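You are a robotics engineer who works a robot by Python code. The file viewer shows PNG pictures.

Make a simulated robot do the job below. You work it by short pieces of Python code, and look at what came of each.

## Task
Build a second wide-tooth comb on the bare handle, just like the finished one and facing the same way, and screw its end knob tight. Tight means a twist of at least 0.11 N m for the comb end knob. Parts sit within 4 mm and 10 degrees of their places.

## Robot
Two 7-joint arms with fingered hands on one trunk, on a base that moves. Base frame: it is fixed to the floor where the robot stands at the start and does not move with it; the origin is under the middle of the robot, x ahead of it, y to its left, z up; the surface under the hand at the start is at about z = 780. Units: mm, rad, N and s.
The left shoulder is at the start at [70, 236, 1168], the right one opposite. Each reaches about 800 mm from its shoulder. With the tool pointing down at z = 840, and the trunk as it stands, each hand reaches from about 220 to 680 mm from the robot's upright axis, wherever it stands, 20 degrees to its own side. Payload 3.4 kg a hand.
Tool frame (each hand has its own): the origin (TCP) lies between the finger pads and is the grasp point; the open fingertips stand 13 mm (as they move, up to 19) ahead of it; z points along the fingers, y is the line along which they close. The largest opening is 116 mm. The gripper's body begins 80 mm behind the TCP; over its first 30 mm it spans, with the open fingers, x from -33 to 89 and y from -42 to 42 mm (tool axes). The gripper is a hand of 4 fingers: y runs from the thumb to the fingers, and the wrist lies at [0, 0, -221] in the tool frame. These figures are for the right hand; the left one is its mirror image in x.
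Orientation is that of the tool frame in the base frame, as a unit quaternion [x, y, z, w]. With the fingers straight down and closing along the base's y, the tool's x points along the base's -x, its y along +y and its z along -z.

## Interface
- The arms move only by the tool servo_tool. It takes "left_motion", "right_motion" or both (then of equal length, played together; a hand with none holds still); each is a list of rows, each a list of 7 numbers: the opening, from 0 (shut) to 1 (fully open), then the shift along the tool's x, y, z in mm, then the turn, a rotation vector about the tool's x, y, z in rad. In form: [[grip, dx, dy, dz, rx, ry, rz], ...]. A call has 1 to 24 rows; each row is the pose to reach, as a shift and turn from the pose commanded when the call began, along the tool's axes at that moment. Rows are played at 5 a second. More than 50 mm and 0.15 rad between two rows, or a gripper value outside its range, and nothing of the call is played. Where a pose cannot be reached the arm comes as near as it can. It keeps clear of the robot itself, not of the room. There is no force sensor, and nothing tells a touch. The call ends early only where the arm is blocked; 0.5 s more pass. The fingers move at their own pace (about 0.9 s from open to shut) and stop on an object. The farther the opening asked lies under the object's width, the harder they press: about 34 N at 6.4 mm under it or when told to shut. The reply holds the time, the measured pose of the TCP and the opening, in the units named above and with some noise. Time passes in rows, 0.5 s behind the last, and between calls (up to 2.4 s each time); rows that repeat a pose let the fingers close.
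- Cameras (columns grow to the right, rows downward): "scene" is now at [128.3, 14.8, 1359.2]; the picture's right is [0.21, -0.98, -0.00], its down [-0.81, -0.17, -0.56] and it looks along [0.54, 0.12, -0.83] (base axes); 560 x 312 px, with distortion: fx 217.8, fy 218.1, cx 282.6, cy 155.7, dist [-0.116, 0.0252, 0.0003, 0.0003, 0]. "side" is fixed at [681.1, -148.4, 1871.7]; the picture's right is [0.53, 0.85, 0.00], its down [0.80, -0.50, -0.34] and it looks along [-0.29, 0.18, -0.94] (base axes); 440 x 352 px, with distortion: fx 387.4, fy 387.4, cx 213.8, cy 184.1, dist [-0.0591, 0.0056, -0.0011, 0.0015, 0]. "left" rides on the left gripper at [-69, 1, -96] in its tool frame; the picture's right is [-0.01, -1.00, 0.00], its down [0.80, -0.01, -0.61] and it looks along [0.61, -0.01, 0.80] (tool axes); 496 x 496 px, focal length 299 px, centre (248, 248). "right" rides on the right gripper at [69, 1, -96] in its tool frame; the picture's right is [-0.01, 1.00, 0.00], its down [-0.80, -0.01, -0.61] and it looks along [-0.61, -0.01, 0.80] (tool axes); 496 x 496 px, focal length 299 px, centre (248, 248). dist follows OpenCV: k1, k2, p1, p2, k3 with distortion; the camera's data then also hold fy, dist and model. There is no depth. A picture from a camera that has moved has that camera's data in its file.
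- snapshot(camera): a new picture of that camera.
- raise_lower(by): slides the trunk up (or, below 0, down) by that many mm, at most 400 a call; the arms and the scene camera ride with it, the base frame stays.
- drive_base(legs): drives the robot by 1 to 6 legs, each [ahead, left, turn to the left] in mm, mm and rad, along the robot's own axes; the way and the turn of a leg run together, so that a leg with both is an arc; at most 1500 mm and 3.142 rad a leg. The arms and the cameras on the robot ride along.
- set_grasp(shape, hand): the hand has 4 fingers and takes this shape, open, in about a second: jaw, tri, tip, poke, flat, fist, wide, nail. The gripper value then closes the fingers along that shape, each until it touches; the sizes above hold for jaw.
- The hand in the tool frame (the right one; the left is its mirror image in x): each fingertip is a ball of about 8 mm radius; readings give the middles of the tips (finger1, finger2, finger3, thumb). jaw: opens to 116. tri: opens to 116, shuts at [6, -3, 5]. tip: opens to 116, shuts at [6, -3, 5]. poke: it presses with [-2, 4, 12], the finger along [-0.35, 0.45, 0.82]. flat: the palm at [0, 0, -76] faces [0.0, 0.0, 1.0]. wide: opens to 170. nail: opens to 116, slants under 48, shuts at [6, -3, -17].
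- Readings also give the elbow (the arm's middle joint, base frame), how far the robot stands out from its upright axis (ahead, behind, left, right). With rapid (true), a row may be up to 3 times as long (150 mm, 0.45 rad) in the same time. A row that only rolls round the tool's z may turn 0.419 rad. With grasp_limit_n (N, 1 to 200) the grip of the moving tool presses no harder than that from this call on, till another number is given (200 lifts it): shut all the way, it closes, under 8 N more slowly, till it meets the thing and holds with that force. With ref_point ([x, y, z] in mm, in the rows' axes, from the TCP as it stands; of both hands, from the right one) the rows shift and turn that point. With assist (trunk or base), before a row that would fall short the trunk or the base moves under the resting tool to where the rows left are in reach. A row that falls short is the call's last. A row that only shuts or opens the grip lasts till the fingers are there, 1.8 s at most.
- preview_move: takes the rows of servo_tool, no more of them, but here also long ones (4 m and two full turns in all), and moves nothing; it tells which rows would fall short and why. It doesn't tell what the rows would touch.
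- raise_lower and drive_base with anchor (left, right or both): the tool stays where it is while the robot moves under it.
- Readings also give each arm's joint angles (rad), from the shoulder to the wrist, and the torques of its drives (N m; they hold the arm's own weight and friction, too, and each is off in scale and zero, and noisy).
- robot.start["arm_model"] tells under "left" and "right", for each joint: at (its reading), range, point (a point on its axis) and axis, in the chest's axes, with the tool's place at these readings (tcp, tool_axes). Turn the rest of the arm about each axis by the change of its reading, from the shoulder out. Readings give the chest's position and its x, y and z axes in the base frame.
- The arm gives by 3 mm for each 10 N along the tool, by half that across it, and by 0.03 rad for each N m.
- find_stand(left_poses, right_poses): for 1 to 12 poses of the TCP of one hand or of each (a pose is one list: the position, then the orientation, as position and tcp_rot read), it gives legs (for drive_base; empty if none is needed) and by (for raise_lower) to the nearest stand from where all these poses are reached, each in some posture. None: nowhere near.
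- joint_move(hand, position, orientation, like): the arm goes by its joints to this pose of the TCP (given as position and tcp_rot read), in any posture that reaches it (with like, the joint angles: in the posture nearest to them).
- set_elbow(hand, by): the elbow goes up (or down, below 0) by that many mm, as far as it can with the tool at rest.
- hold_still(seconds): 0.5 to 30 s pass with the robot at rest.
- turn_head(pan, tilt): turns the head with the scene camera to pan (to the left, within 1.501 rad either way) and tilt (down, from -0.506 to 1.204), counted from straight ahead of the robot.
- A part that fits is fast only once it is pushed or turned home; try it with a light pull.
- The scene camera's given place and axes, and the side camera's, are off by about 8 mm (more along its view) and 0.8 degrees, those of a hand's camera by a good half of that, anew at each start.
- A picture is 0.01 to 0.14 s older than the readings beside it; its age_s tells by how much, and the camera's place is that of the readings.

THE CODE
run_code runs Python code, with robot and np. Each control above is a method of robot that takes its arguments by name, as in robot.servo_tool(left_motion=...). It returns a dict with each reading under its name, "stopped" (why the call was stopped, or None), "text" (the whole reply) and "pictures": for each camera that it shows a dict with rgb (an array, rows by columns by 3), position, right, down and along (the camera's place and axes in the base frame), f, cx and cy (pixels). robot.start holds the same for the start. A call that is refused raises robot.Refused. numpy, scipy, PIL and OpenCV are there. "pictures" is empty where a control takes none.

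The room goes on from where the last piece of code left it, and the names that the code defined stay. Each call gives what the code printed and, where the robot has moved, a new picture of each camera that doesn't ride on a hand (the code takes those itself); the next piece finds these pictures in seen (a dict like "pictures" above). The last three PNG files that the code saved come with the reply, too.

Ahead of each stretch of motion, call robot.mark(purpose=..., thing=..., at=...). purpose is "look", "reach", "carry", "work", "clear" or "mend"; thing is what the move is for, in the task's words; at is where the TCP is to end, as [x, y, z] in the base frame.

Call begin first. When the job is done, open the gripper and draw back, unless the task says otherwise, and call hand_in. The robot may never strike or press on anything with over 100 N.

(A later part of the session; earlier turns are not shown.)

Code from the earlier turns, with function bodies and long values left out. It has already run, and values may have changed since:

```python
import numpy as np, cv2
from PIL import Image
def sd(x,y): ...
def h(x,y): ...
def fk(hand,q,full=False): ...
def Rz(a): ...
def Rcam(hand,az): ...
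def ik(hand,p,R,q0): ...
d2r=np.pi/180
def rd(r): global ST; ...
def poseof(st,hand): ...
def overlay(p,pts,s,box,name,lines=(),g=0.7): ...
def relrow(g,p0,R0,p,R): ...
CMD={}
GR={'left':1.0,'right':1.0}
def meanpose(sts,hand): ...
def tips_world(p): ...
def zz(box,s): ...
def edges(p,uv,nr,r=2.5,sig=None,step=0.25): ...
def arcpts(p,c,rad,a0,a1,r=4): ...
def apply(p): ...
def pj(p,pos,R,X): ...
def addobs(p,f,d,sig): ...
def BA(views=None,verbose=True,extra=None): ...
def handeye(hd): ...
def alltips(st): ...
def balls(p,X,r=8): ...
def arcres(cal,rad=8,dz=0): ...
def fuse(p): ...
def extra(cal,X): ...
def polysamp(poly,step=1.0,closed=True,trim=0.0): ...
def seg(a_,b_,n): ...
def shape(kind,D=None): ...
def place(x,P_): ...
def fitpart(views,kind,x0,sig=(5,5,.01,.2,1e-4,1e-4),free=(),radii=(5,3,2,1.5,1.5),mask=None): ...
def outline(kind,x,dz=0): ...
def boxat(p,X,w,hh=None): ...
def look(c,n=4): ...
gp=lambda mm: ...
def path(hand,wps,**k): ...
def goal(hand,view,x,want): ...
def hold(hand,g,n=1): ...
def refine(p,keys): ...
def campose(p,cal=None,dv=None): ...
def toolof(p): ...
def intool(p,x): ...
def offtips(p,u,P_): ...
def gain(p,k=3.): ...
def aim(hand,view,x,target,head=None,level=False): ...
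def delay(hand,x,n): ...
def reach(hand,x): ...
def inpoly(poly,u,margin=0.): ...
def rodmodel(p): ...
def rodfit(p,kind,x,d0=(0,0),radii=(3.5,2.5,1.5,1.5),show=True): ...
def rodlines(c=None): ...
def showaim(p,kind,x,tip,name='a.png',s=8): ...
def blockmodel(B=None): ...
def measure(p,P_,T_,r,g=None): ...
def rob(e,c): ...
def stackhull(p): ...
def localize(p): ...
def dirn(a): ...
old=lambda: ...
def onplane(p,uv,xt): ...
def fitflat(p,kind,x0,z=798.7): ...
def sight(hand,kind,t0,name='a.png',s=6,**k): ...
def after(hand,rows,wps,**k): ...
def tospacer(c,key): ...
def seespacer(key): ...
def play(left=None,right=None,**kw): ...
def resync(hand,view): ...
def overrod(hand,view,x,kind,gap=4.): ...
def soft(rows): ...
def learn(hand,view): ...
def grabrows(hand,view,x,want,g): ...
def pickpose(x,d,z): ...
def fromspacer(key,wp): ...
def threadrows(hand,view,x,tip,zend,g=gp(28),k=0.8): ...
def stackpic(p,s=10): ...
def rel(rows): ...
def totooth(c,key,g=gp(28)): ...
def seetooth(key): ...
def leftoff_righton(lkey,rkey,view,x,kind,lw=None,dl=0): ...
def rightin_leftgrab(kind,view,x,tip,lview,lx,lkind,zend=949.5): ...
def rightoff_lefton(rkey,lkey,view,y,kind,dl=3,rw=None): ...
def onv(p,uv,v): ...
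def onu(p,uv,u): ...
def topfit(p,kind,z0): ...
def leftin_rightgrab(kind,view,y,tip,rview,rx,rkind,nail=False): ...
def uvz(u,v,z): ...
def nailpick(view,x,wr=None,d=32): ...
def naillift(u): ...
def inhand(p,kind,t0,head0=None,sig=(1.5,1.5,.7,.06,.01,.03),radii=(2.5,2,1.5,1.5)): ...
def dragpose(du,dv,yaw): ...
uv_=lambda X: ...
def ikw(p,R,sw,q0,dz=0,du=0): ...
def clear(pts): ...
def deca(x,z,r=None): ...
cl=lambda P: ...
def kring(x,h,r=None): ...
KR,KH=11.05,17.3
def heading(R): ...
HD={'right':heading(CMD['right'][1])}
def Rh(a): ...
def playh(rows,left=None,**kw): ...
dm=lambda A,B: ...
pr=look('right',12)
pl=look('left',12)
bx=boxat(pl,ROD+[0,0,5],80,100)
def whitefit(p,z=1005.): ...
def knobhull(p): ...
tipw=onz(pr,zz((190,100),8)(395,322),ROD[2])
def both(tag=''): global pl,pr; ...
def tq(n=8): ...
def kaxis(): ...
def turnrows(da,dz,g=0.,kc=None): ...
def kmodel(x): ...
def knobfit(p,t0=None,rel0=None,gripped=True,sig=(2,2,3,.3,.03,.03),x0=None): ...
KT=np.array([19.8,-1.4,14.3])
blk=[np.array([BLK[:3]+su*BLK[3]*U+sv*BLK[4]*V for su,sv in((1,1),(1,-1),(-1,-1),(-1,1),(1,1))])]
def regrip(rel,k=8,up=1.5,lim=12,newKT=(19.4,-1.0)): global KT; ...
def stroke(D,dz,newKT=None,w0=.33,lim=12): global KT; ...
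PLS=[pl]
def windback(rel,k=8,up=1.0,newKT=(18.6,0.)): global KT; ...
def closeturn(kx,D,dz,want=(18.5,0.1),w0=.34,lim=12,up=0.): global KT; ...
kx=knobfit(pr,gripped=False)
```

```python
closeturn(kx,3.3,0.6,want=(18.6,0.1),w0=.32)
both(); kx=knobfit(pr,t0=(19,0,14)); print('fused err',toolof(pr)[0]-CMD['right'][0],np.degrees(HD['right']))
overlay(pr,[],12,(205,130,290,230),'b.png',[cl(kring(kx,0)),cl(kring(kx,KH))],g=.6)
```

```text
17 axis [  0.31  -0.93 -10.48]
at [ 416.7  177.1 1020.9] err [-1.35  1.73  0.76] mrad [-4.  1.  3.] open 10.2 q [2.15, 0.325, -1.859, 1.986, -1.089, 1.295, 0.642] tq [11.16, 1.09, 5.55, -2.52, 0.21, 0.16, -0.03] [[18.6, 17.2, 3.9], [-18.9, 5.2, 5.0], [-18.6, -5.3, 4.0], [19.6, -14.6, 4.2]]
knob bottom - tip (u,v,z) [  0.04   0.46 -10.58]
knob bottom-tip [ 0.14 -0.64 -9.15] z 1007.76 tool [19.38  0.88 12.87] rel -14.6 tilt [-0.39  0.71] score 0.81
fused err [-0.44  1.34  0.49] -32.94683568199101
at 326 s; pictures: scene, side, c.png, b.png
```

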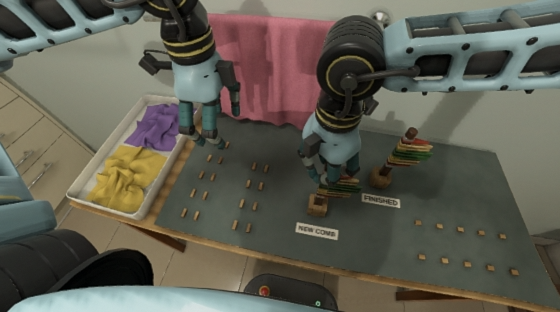

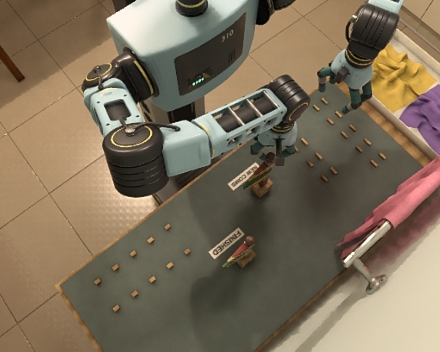

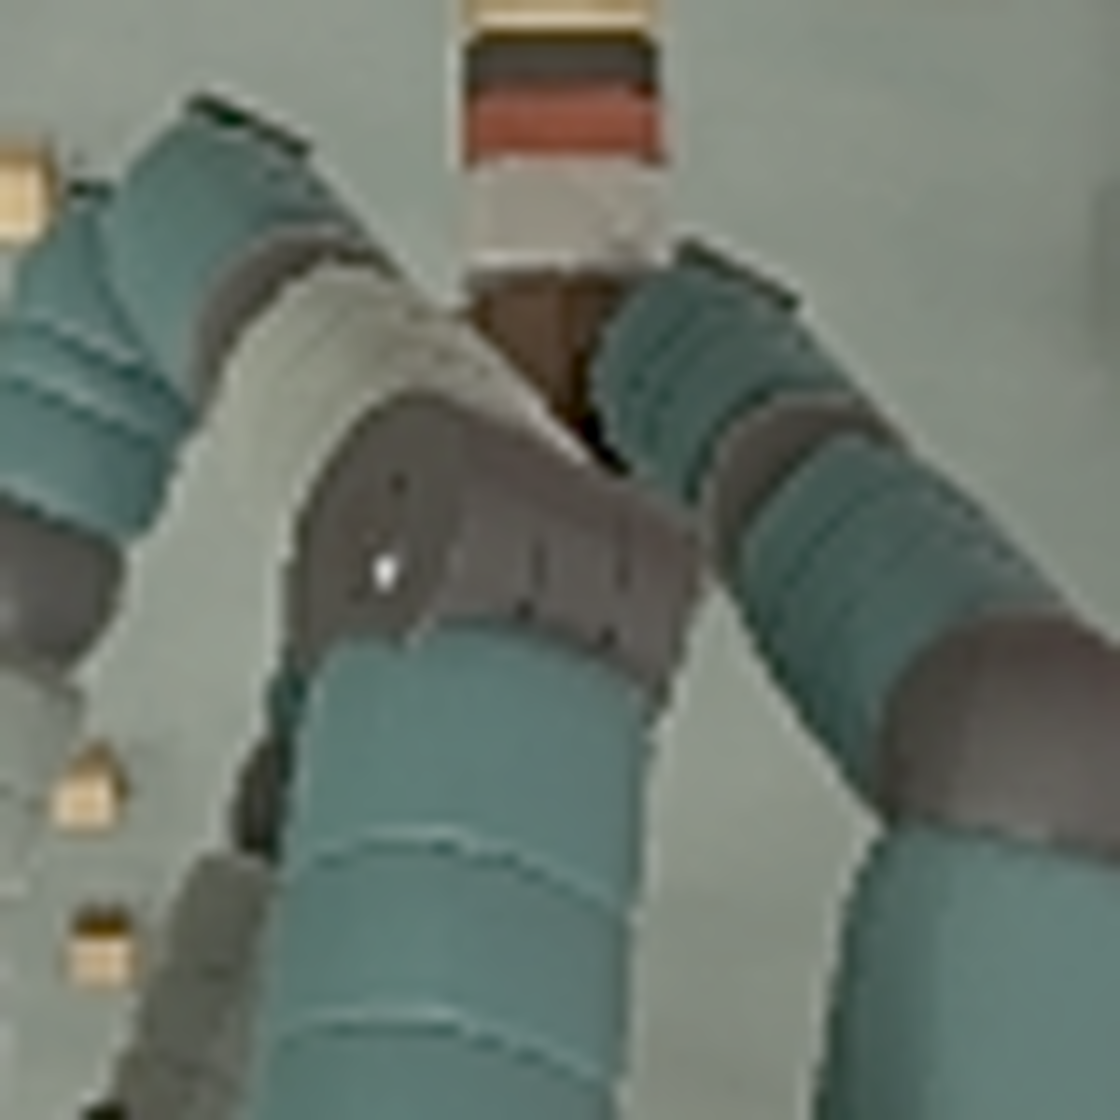

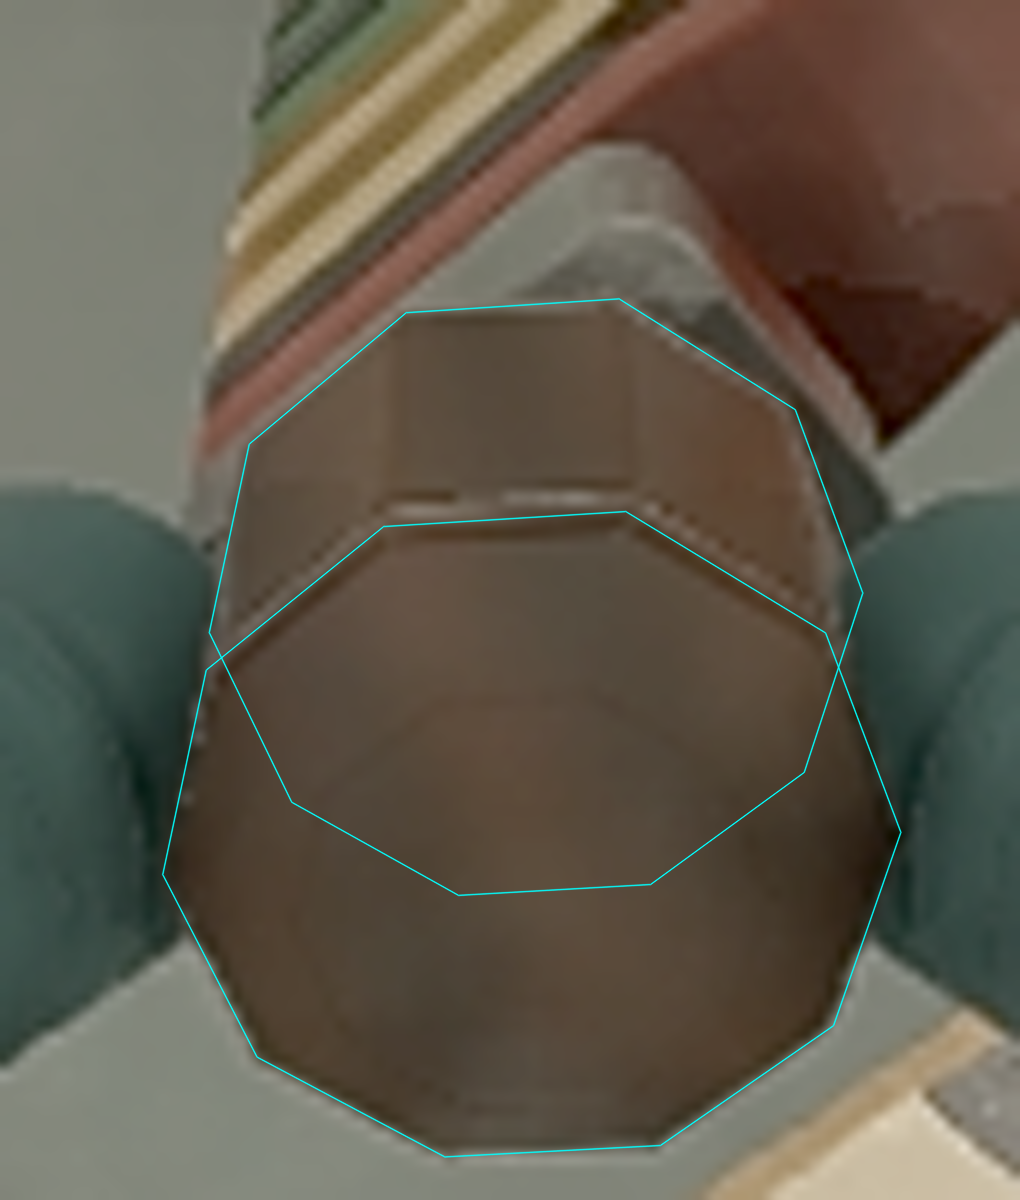

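```python
KH_=[kx[3]]
def nudge(D,lim,n=None,pre=0):
    global kx
    n=n or max(2,int(np.ceil(D/.14))); rows=turnrows([0.]*pre+[D/n]*n,[0.]*(n+pre))
    robot.mark(purpose='work',thing='comb end knob',at=rows[-1][0].tolist())
    playh(rows,grasp_limit_n=lim)
    k0_=kx.copy(); both(); pm,Rm=toolof(pr); kx=knobfit(pr,t0=(19,0,13.3))
    dk=np.degrees((k0_[3]-kx[3]+0.05)%(np.pi/5)-0.05); print('hand turned %.1f, knob turned %.1f (mod 36)'%(np.degrees(D),dk),'fused err',pm-CMD['right'][0])
    overlay(pr,[],12,(205,130,290,230),'b.png',[cl(kring(kx,0)),cl(kring(kx,KH))],g=.6)
    overlay(pr,[],2,(0,0,496,496),'a.png',blk)
nudge(0.5,20,pre=1)
```

```text
at [ 424.3  183.8 1020.8] err [-0.54  2.22  0.66] mrad [-2.  1.  4.] open 9.8 q [2.218, 0.281, -1.927, 1.948, -1.023, 1.239, 1.086] tq [11.08, 2.29, 5.12, -2.48, 0.07, 0.04, -0.05] [[18.8, 16.1, 4.6], [-18.4, 4.3, 3.5], [-18.6, -5.3, 4.0], [18.2, -14.5, 3.6]]
knob bottom - tip (u,v,z) [ -0.08   1.41 -10.64]
knob bottom-tip [-0.39  0.52 -8.69] z 1008.23 tool [19.32  0.71 12.35] rel -14.4 tilt [-0.29  0.48] score 0.80
hand turned 28.6, knob turned 28.3 (mod 36) fused err [-0.75  2.24  0.43]
at 328 s; pictures: scene, side, c.png, b.png, a.png
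```

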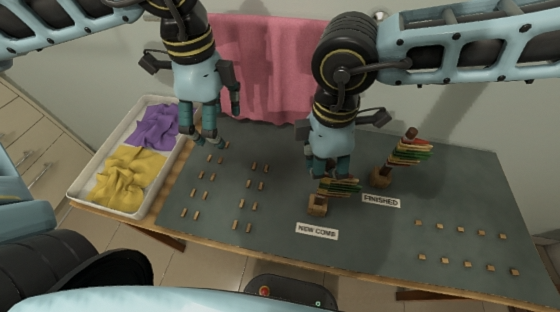

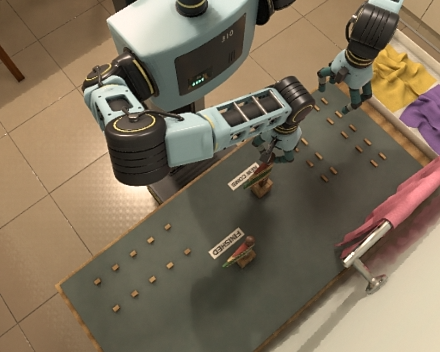

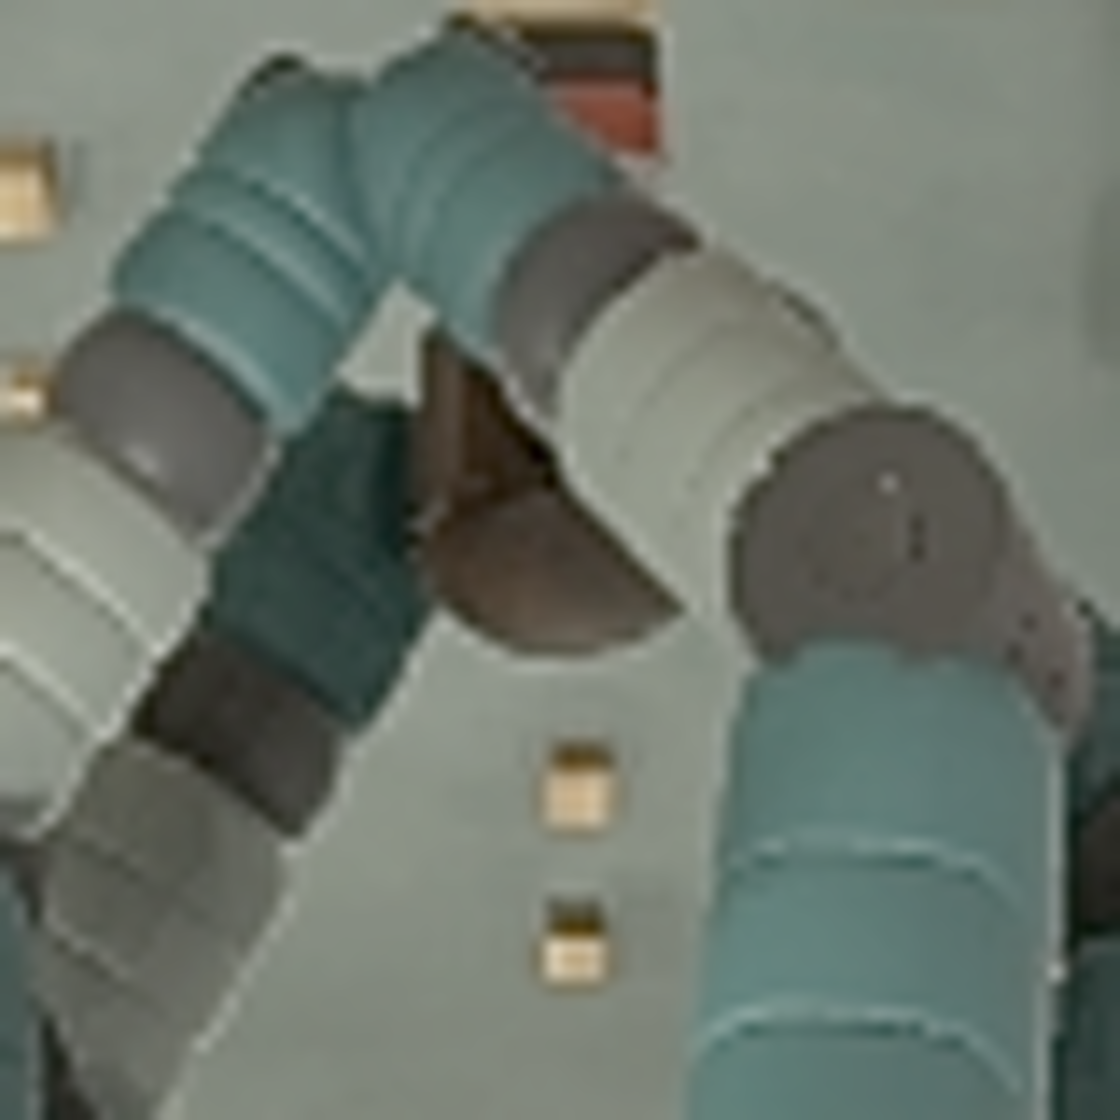

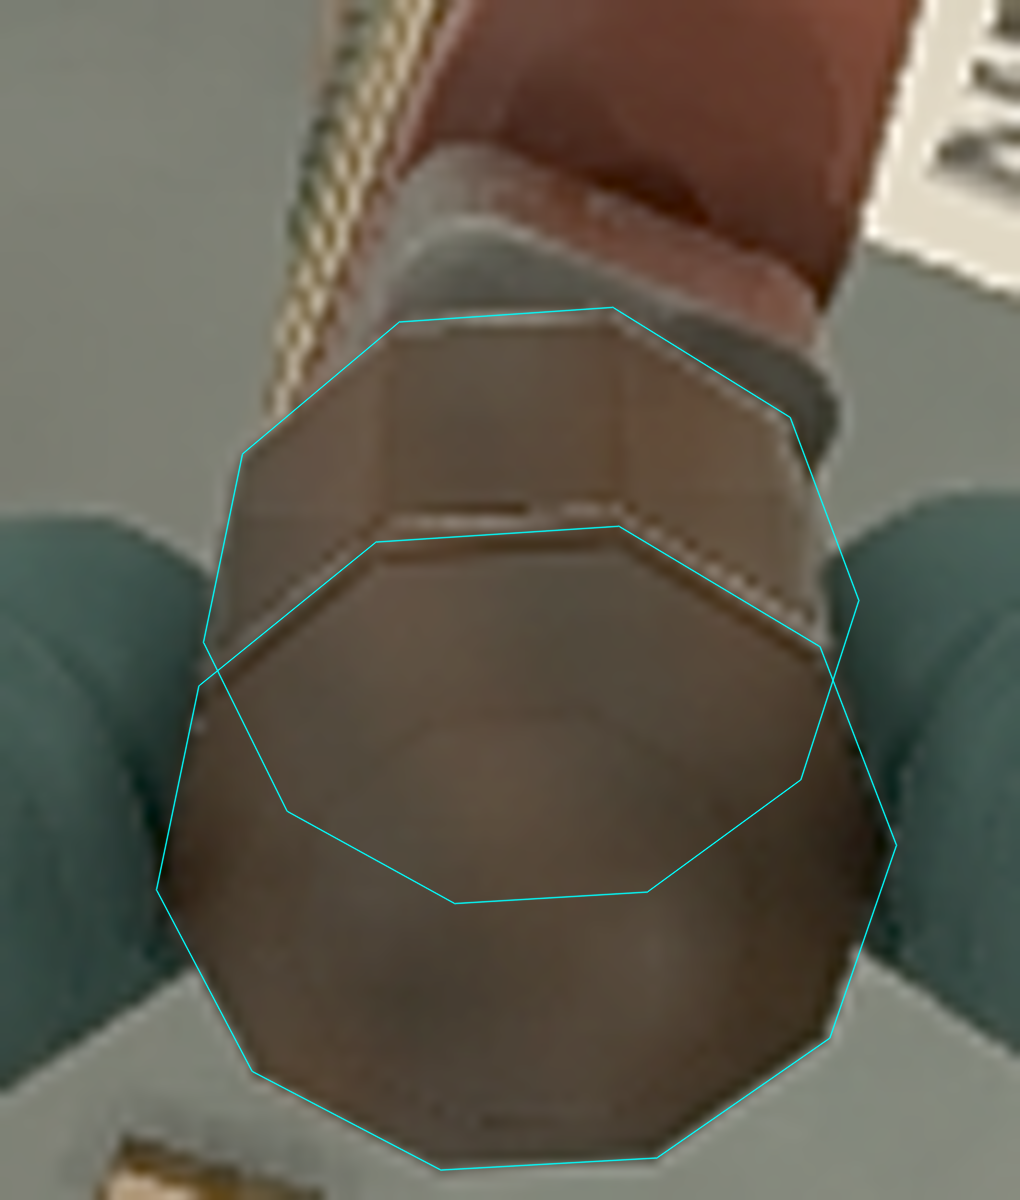

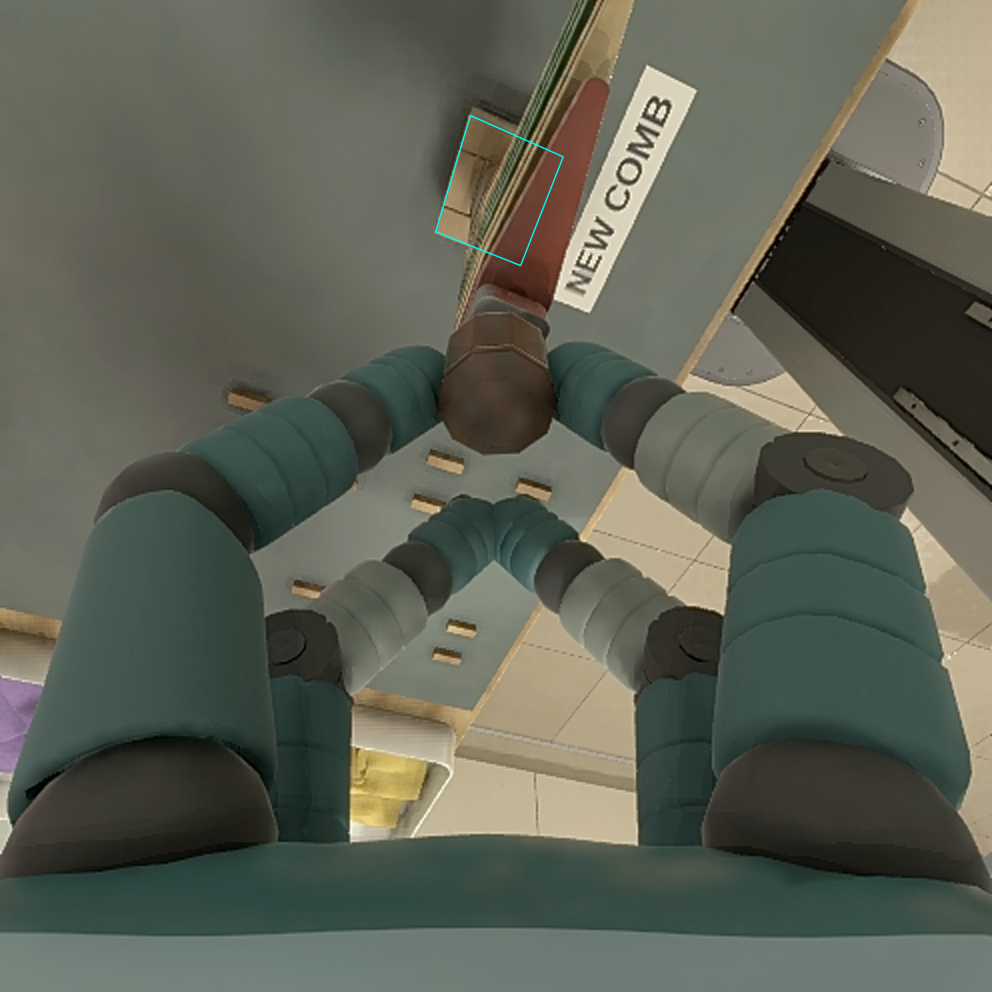

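```python
nudge(0.95,20)
```

```text
at [ 440.8  183.3 1020.1] err [-1.05  1.46 -0.04] mrad [1. 3. 5.] open 9.8 q [2.339, 0.218, -2.07, 1.894, -0.885, 1.138, 1.901] tq [11.12, 1.91, 4.63, -3.33, 0.24, 0.0, -0.04] [[18.8, 16.1, 4.6], [-18.4, 4.3, 3.5], [-18.6, -5.3, 4.0], [18.2, -14.5, 3.6]]
knob bottom - tip (u,v,z) [ -0.2    0.36 -11.13]
knob bottom-tip [ -0.32   0.69 -10.64] z 1006.28 tool [18.39  0.39 13.81] rel -15.8 tilt [ 0.61 -0.63] score 0.79
hand turned 54.4, knob turned 19.8 (mod 36) fused err [-0.73  1.24 -0.05]
at 330 s; pictures: scene, side, c.png, b.png, a.png
```

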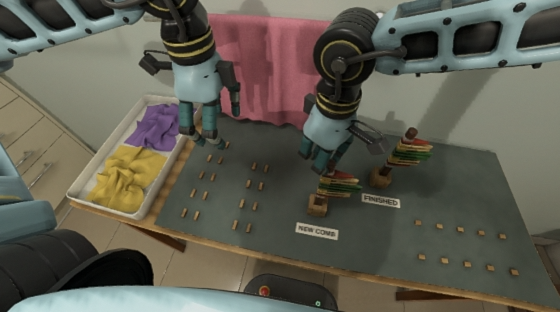

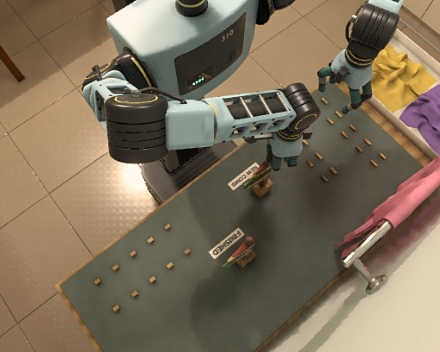

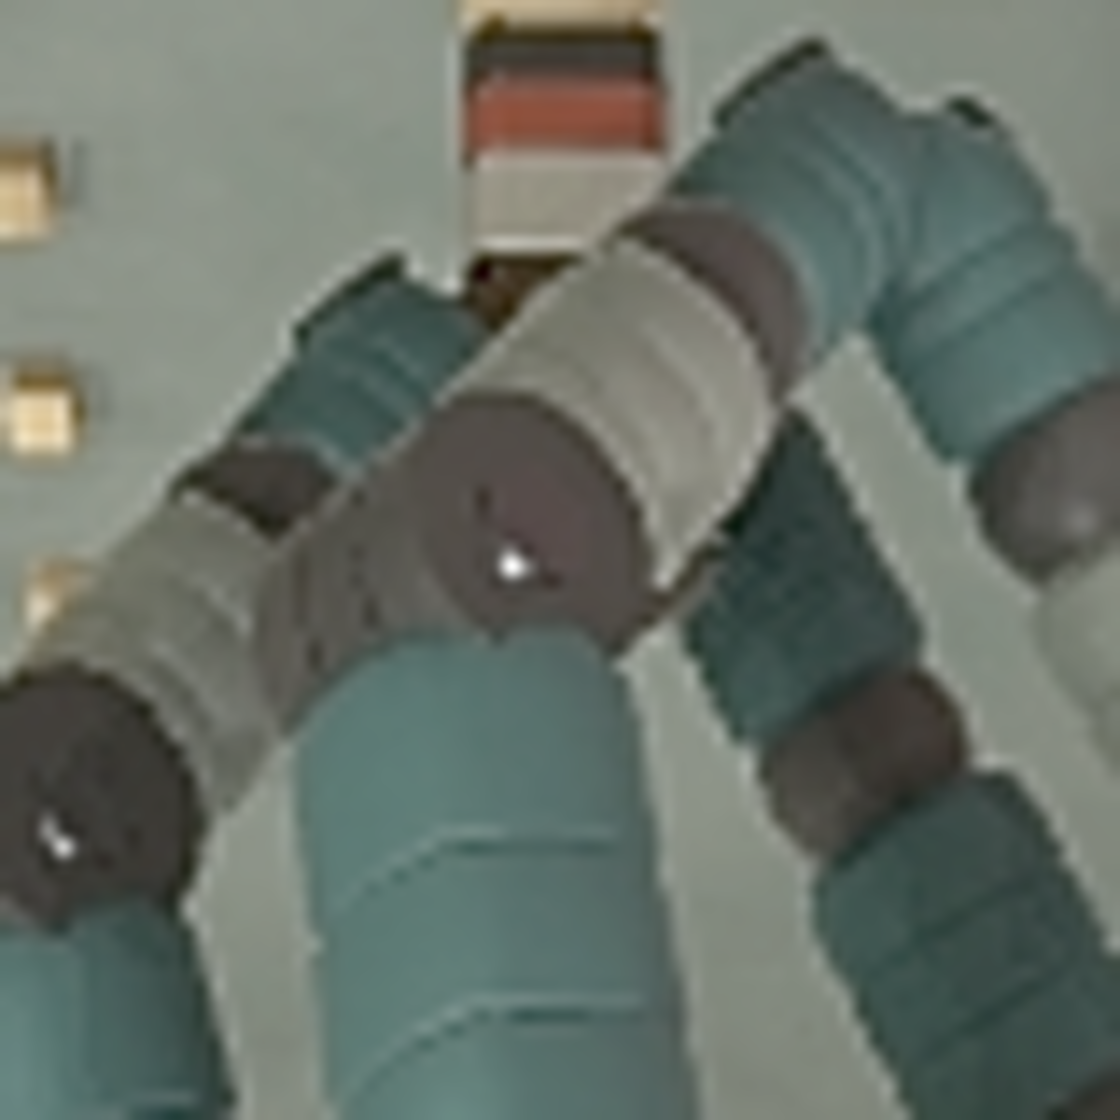

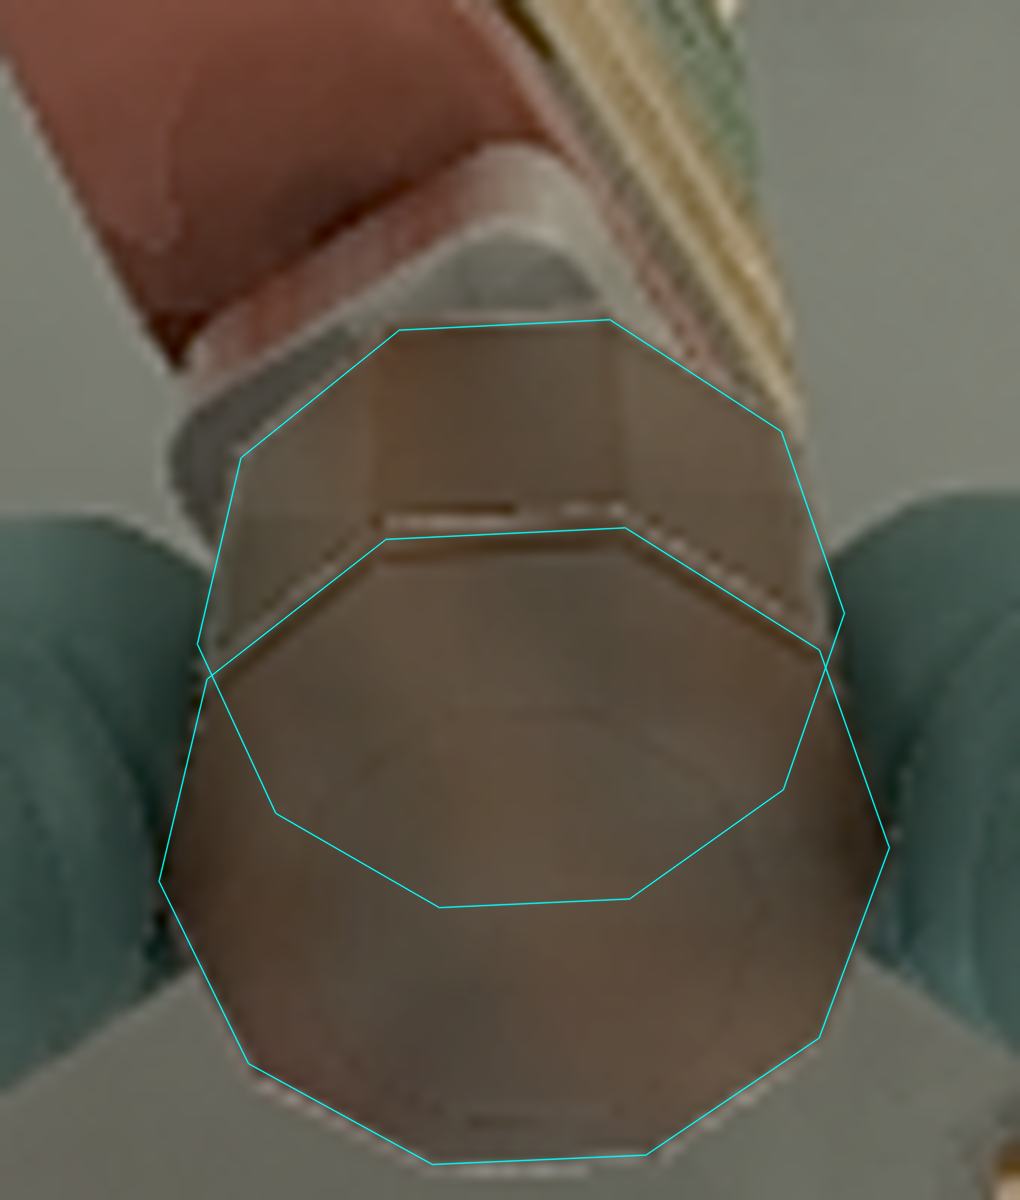

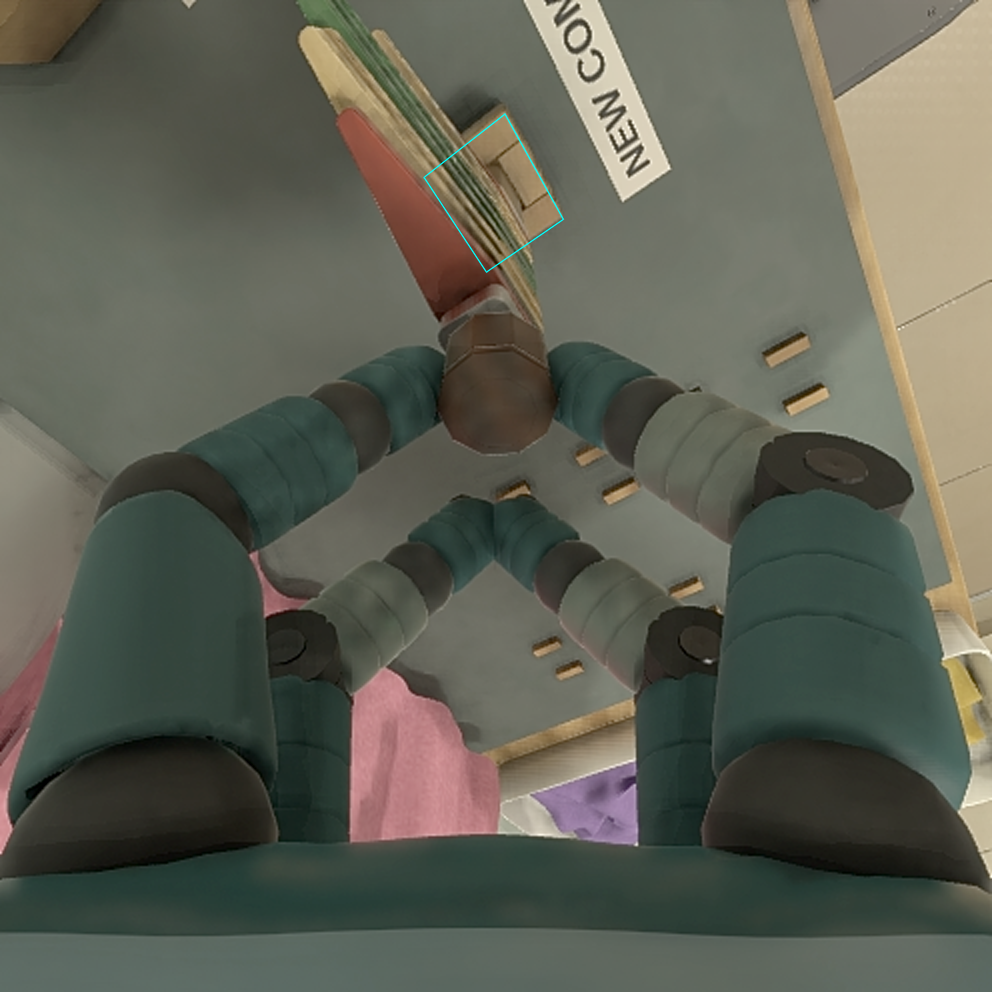

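```python
print(ST["right joints allow a turn about the tool's z of"])
nudge(1.0,20)
```

```text
[1.745, -5.061]
at [ 451.8  168.3 1021.4] err [-0.29  1.07  1.26] mrad [-0.  2.  6.] open 9.8 q [2.498, 0.159, -2.241, 1.908, -0.696, 1.025, 2.735] tq [9.7, 2.34, 3.65, -3.98, 0.23, 0.06, -0.09] [[18.8, 16.1, 4.6], [-18.4, 4.3, 3.5], [-18.6, -5.3, 4.0], [18.6, -15.5, 4.4]]
knob bottom - tip (u,v,z) [-0.34  0.26 -9.92]
knob bottom-tip [-0.26  0.57 -9.77] z 1007.15 tool [18.52  0.41 14.15] rel -14.8 tilt [-0.34  1.46] score 0.89
hand turned 57.3, knob turned 20.3 (mod 36) fused err [-0.78  1.18  1.13]
at 332 s; pictures: scene, side, c.png, b.png, a.png
```

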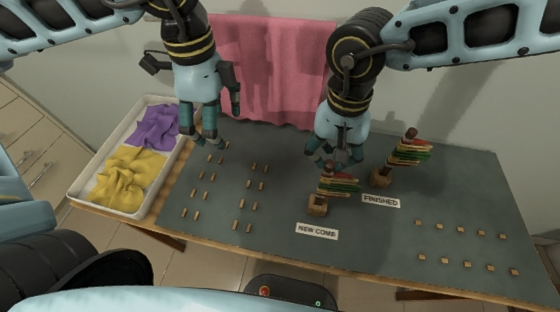

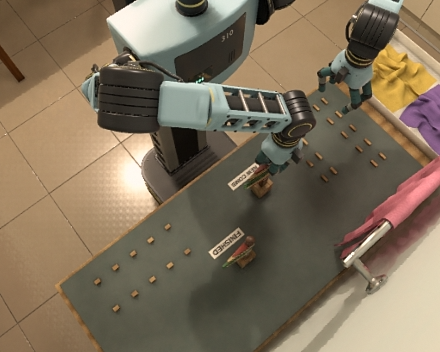

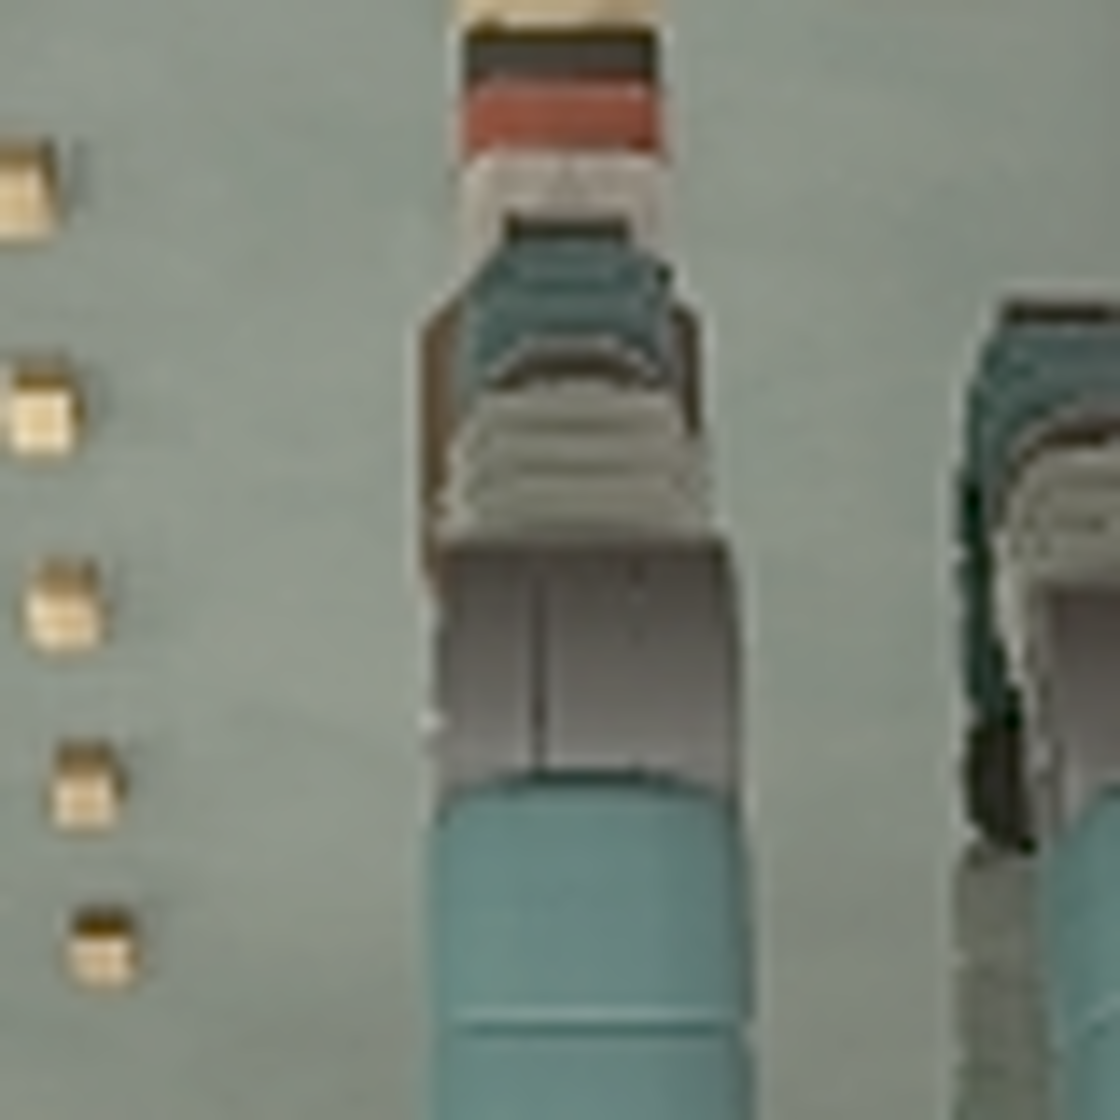

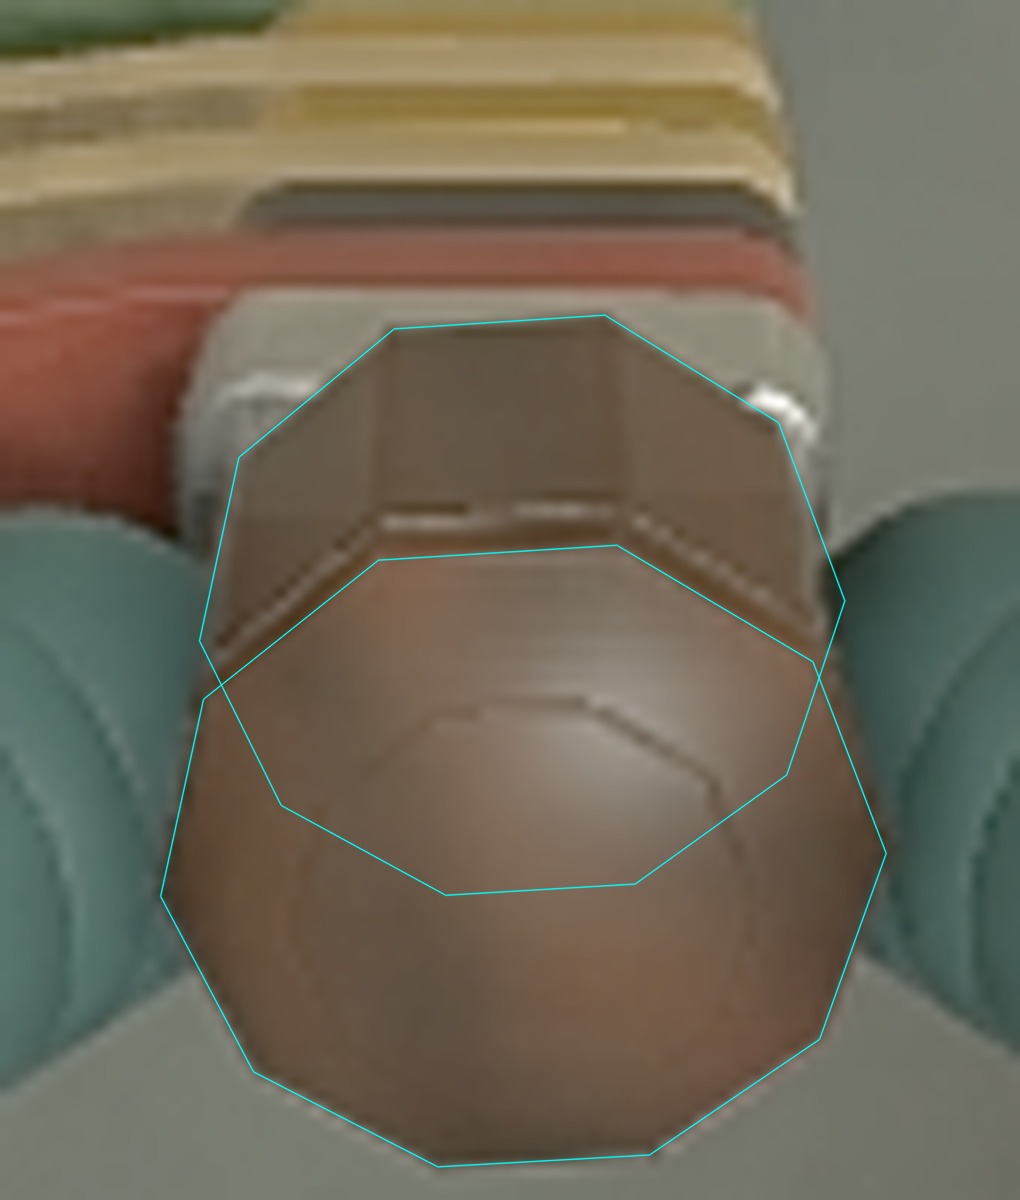

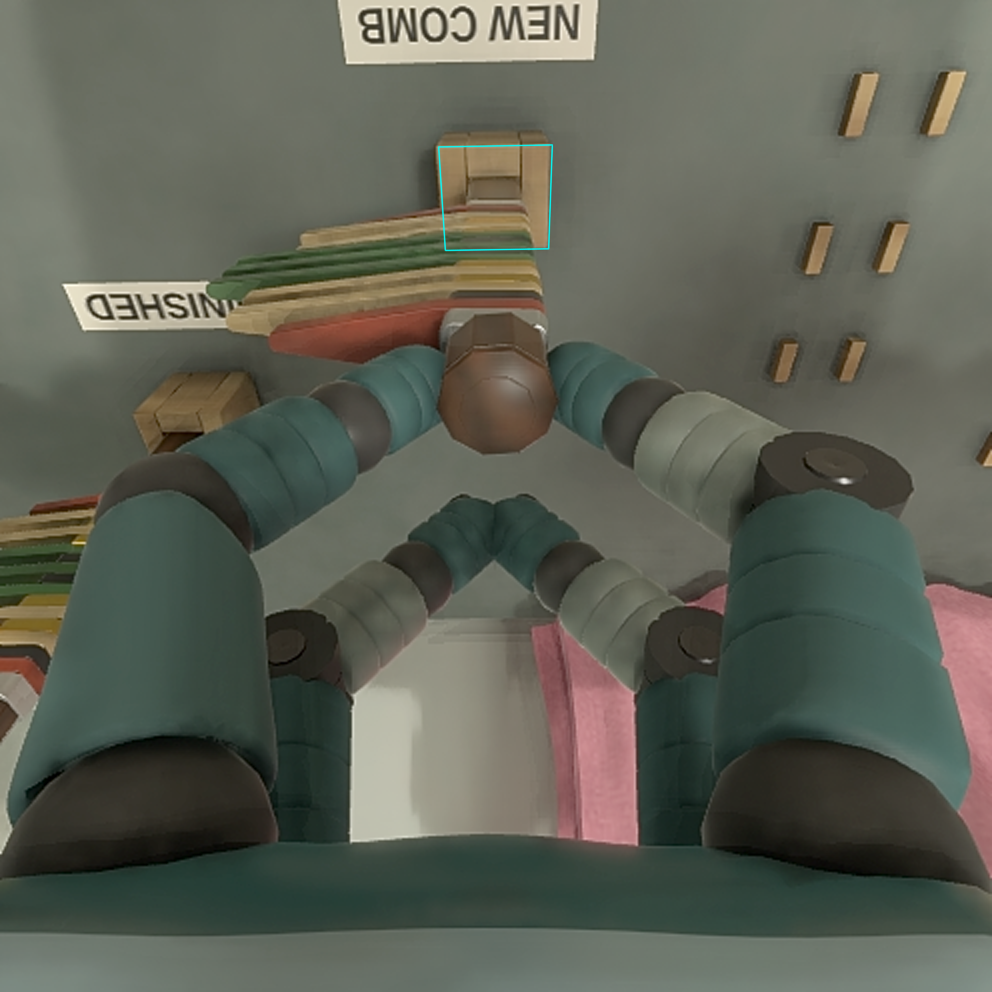

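```python
windback(-14.8,k=9,up=0.0,newKT=(18.6,0.2))
both(); kx=knobfit(pr,gripped=False); PLS.append(pl); print('fused err',toolof(pr)[0]-CMD['right'][0],np.degrees(HD['right']))
overlay(pr,[],12,(205,130,290,230),'b.png',[cl(kring(kx,0)),cl(kring(kx,KH))],g=.6)
Image.fromarray(np.hstack([overlay(p_,[],16,(bx[0]+25,bx[1]+15,bx[0]+58,bx[1]+68),None,g=.6) for p_ in PLS[-3:]])).save('c.png')
overlay(pl,[],7,(bx[0]-10,bx[1]-90,bx[2]+80,bx[3]-10),'a.png',g=.6)
```

```text
at [ 445.1  153.7 1022.2] err [-1.72  1.62  2.06] mrad [-3.  3.  6.] open 32.0 q [1.838, 0.459, -1.606, 1.969, -1.318, 1.557, -2.313] tq [10.75, -0.12, 6.04, -1.08, 0.18, 0.1, -0.12] [[18.9, 23.7, 5.2], [-18.4, 24.6, 4.6], [-19.0, -23.7, 5.0], [18.1, -24.3, 4.0]]
knob bottom - tip (u,v,z) [-1.01  1.04 -8.91]
knob bottom-tip [-0.77  0.11 -9.85] z 1007.07 tool [17.72 -0.2  15.24] rel 1.9 tilt [-0.57 -0.77] score 0.82
fused err [-1.46  1.88  2.16] 135.87850451095733
at 336 s; pictures: scene, side, b.png, c.png, a.png
```

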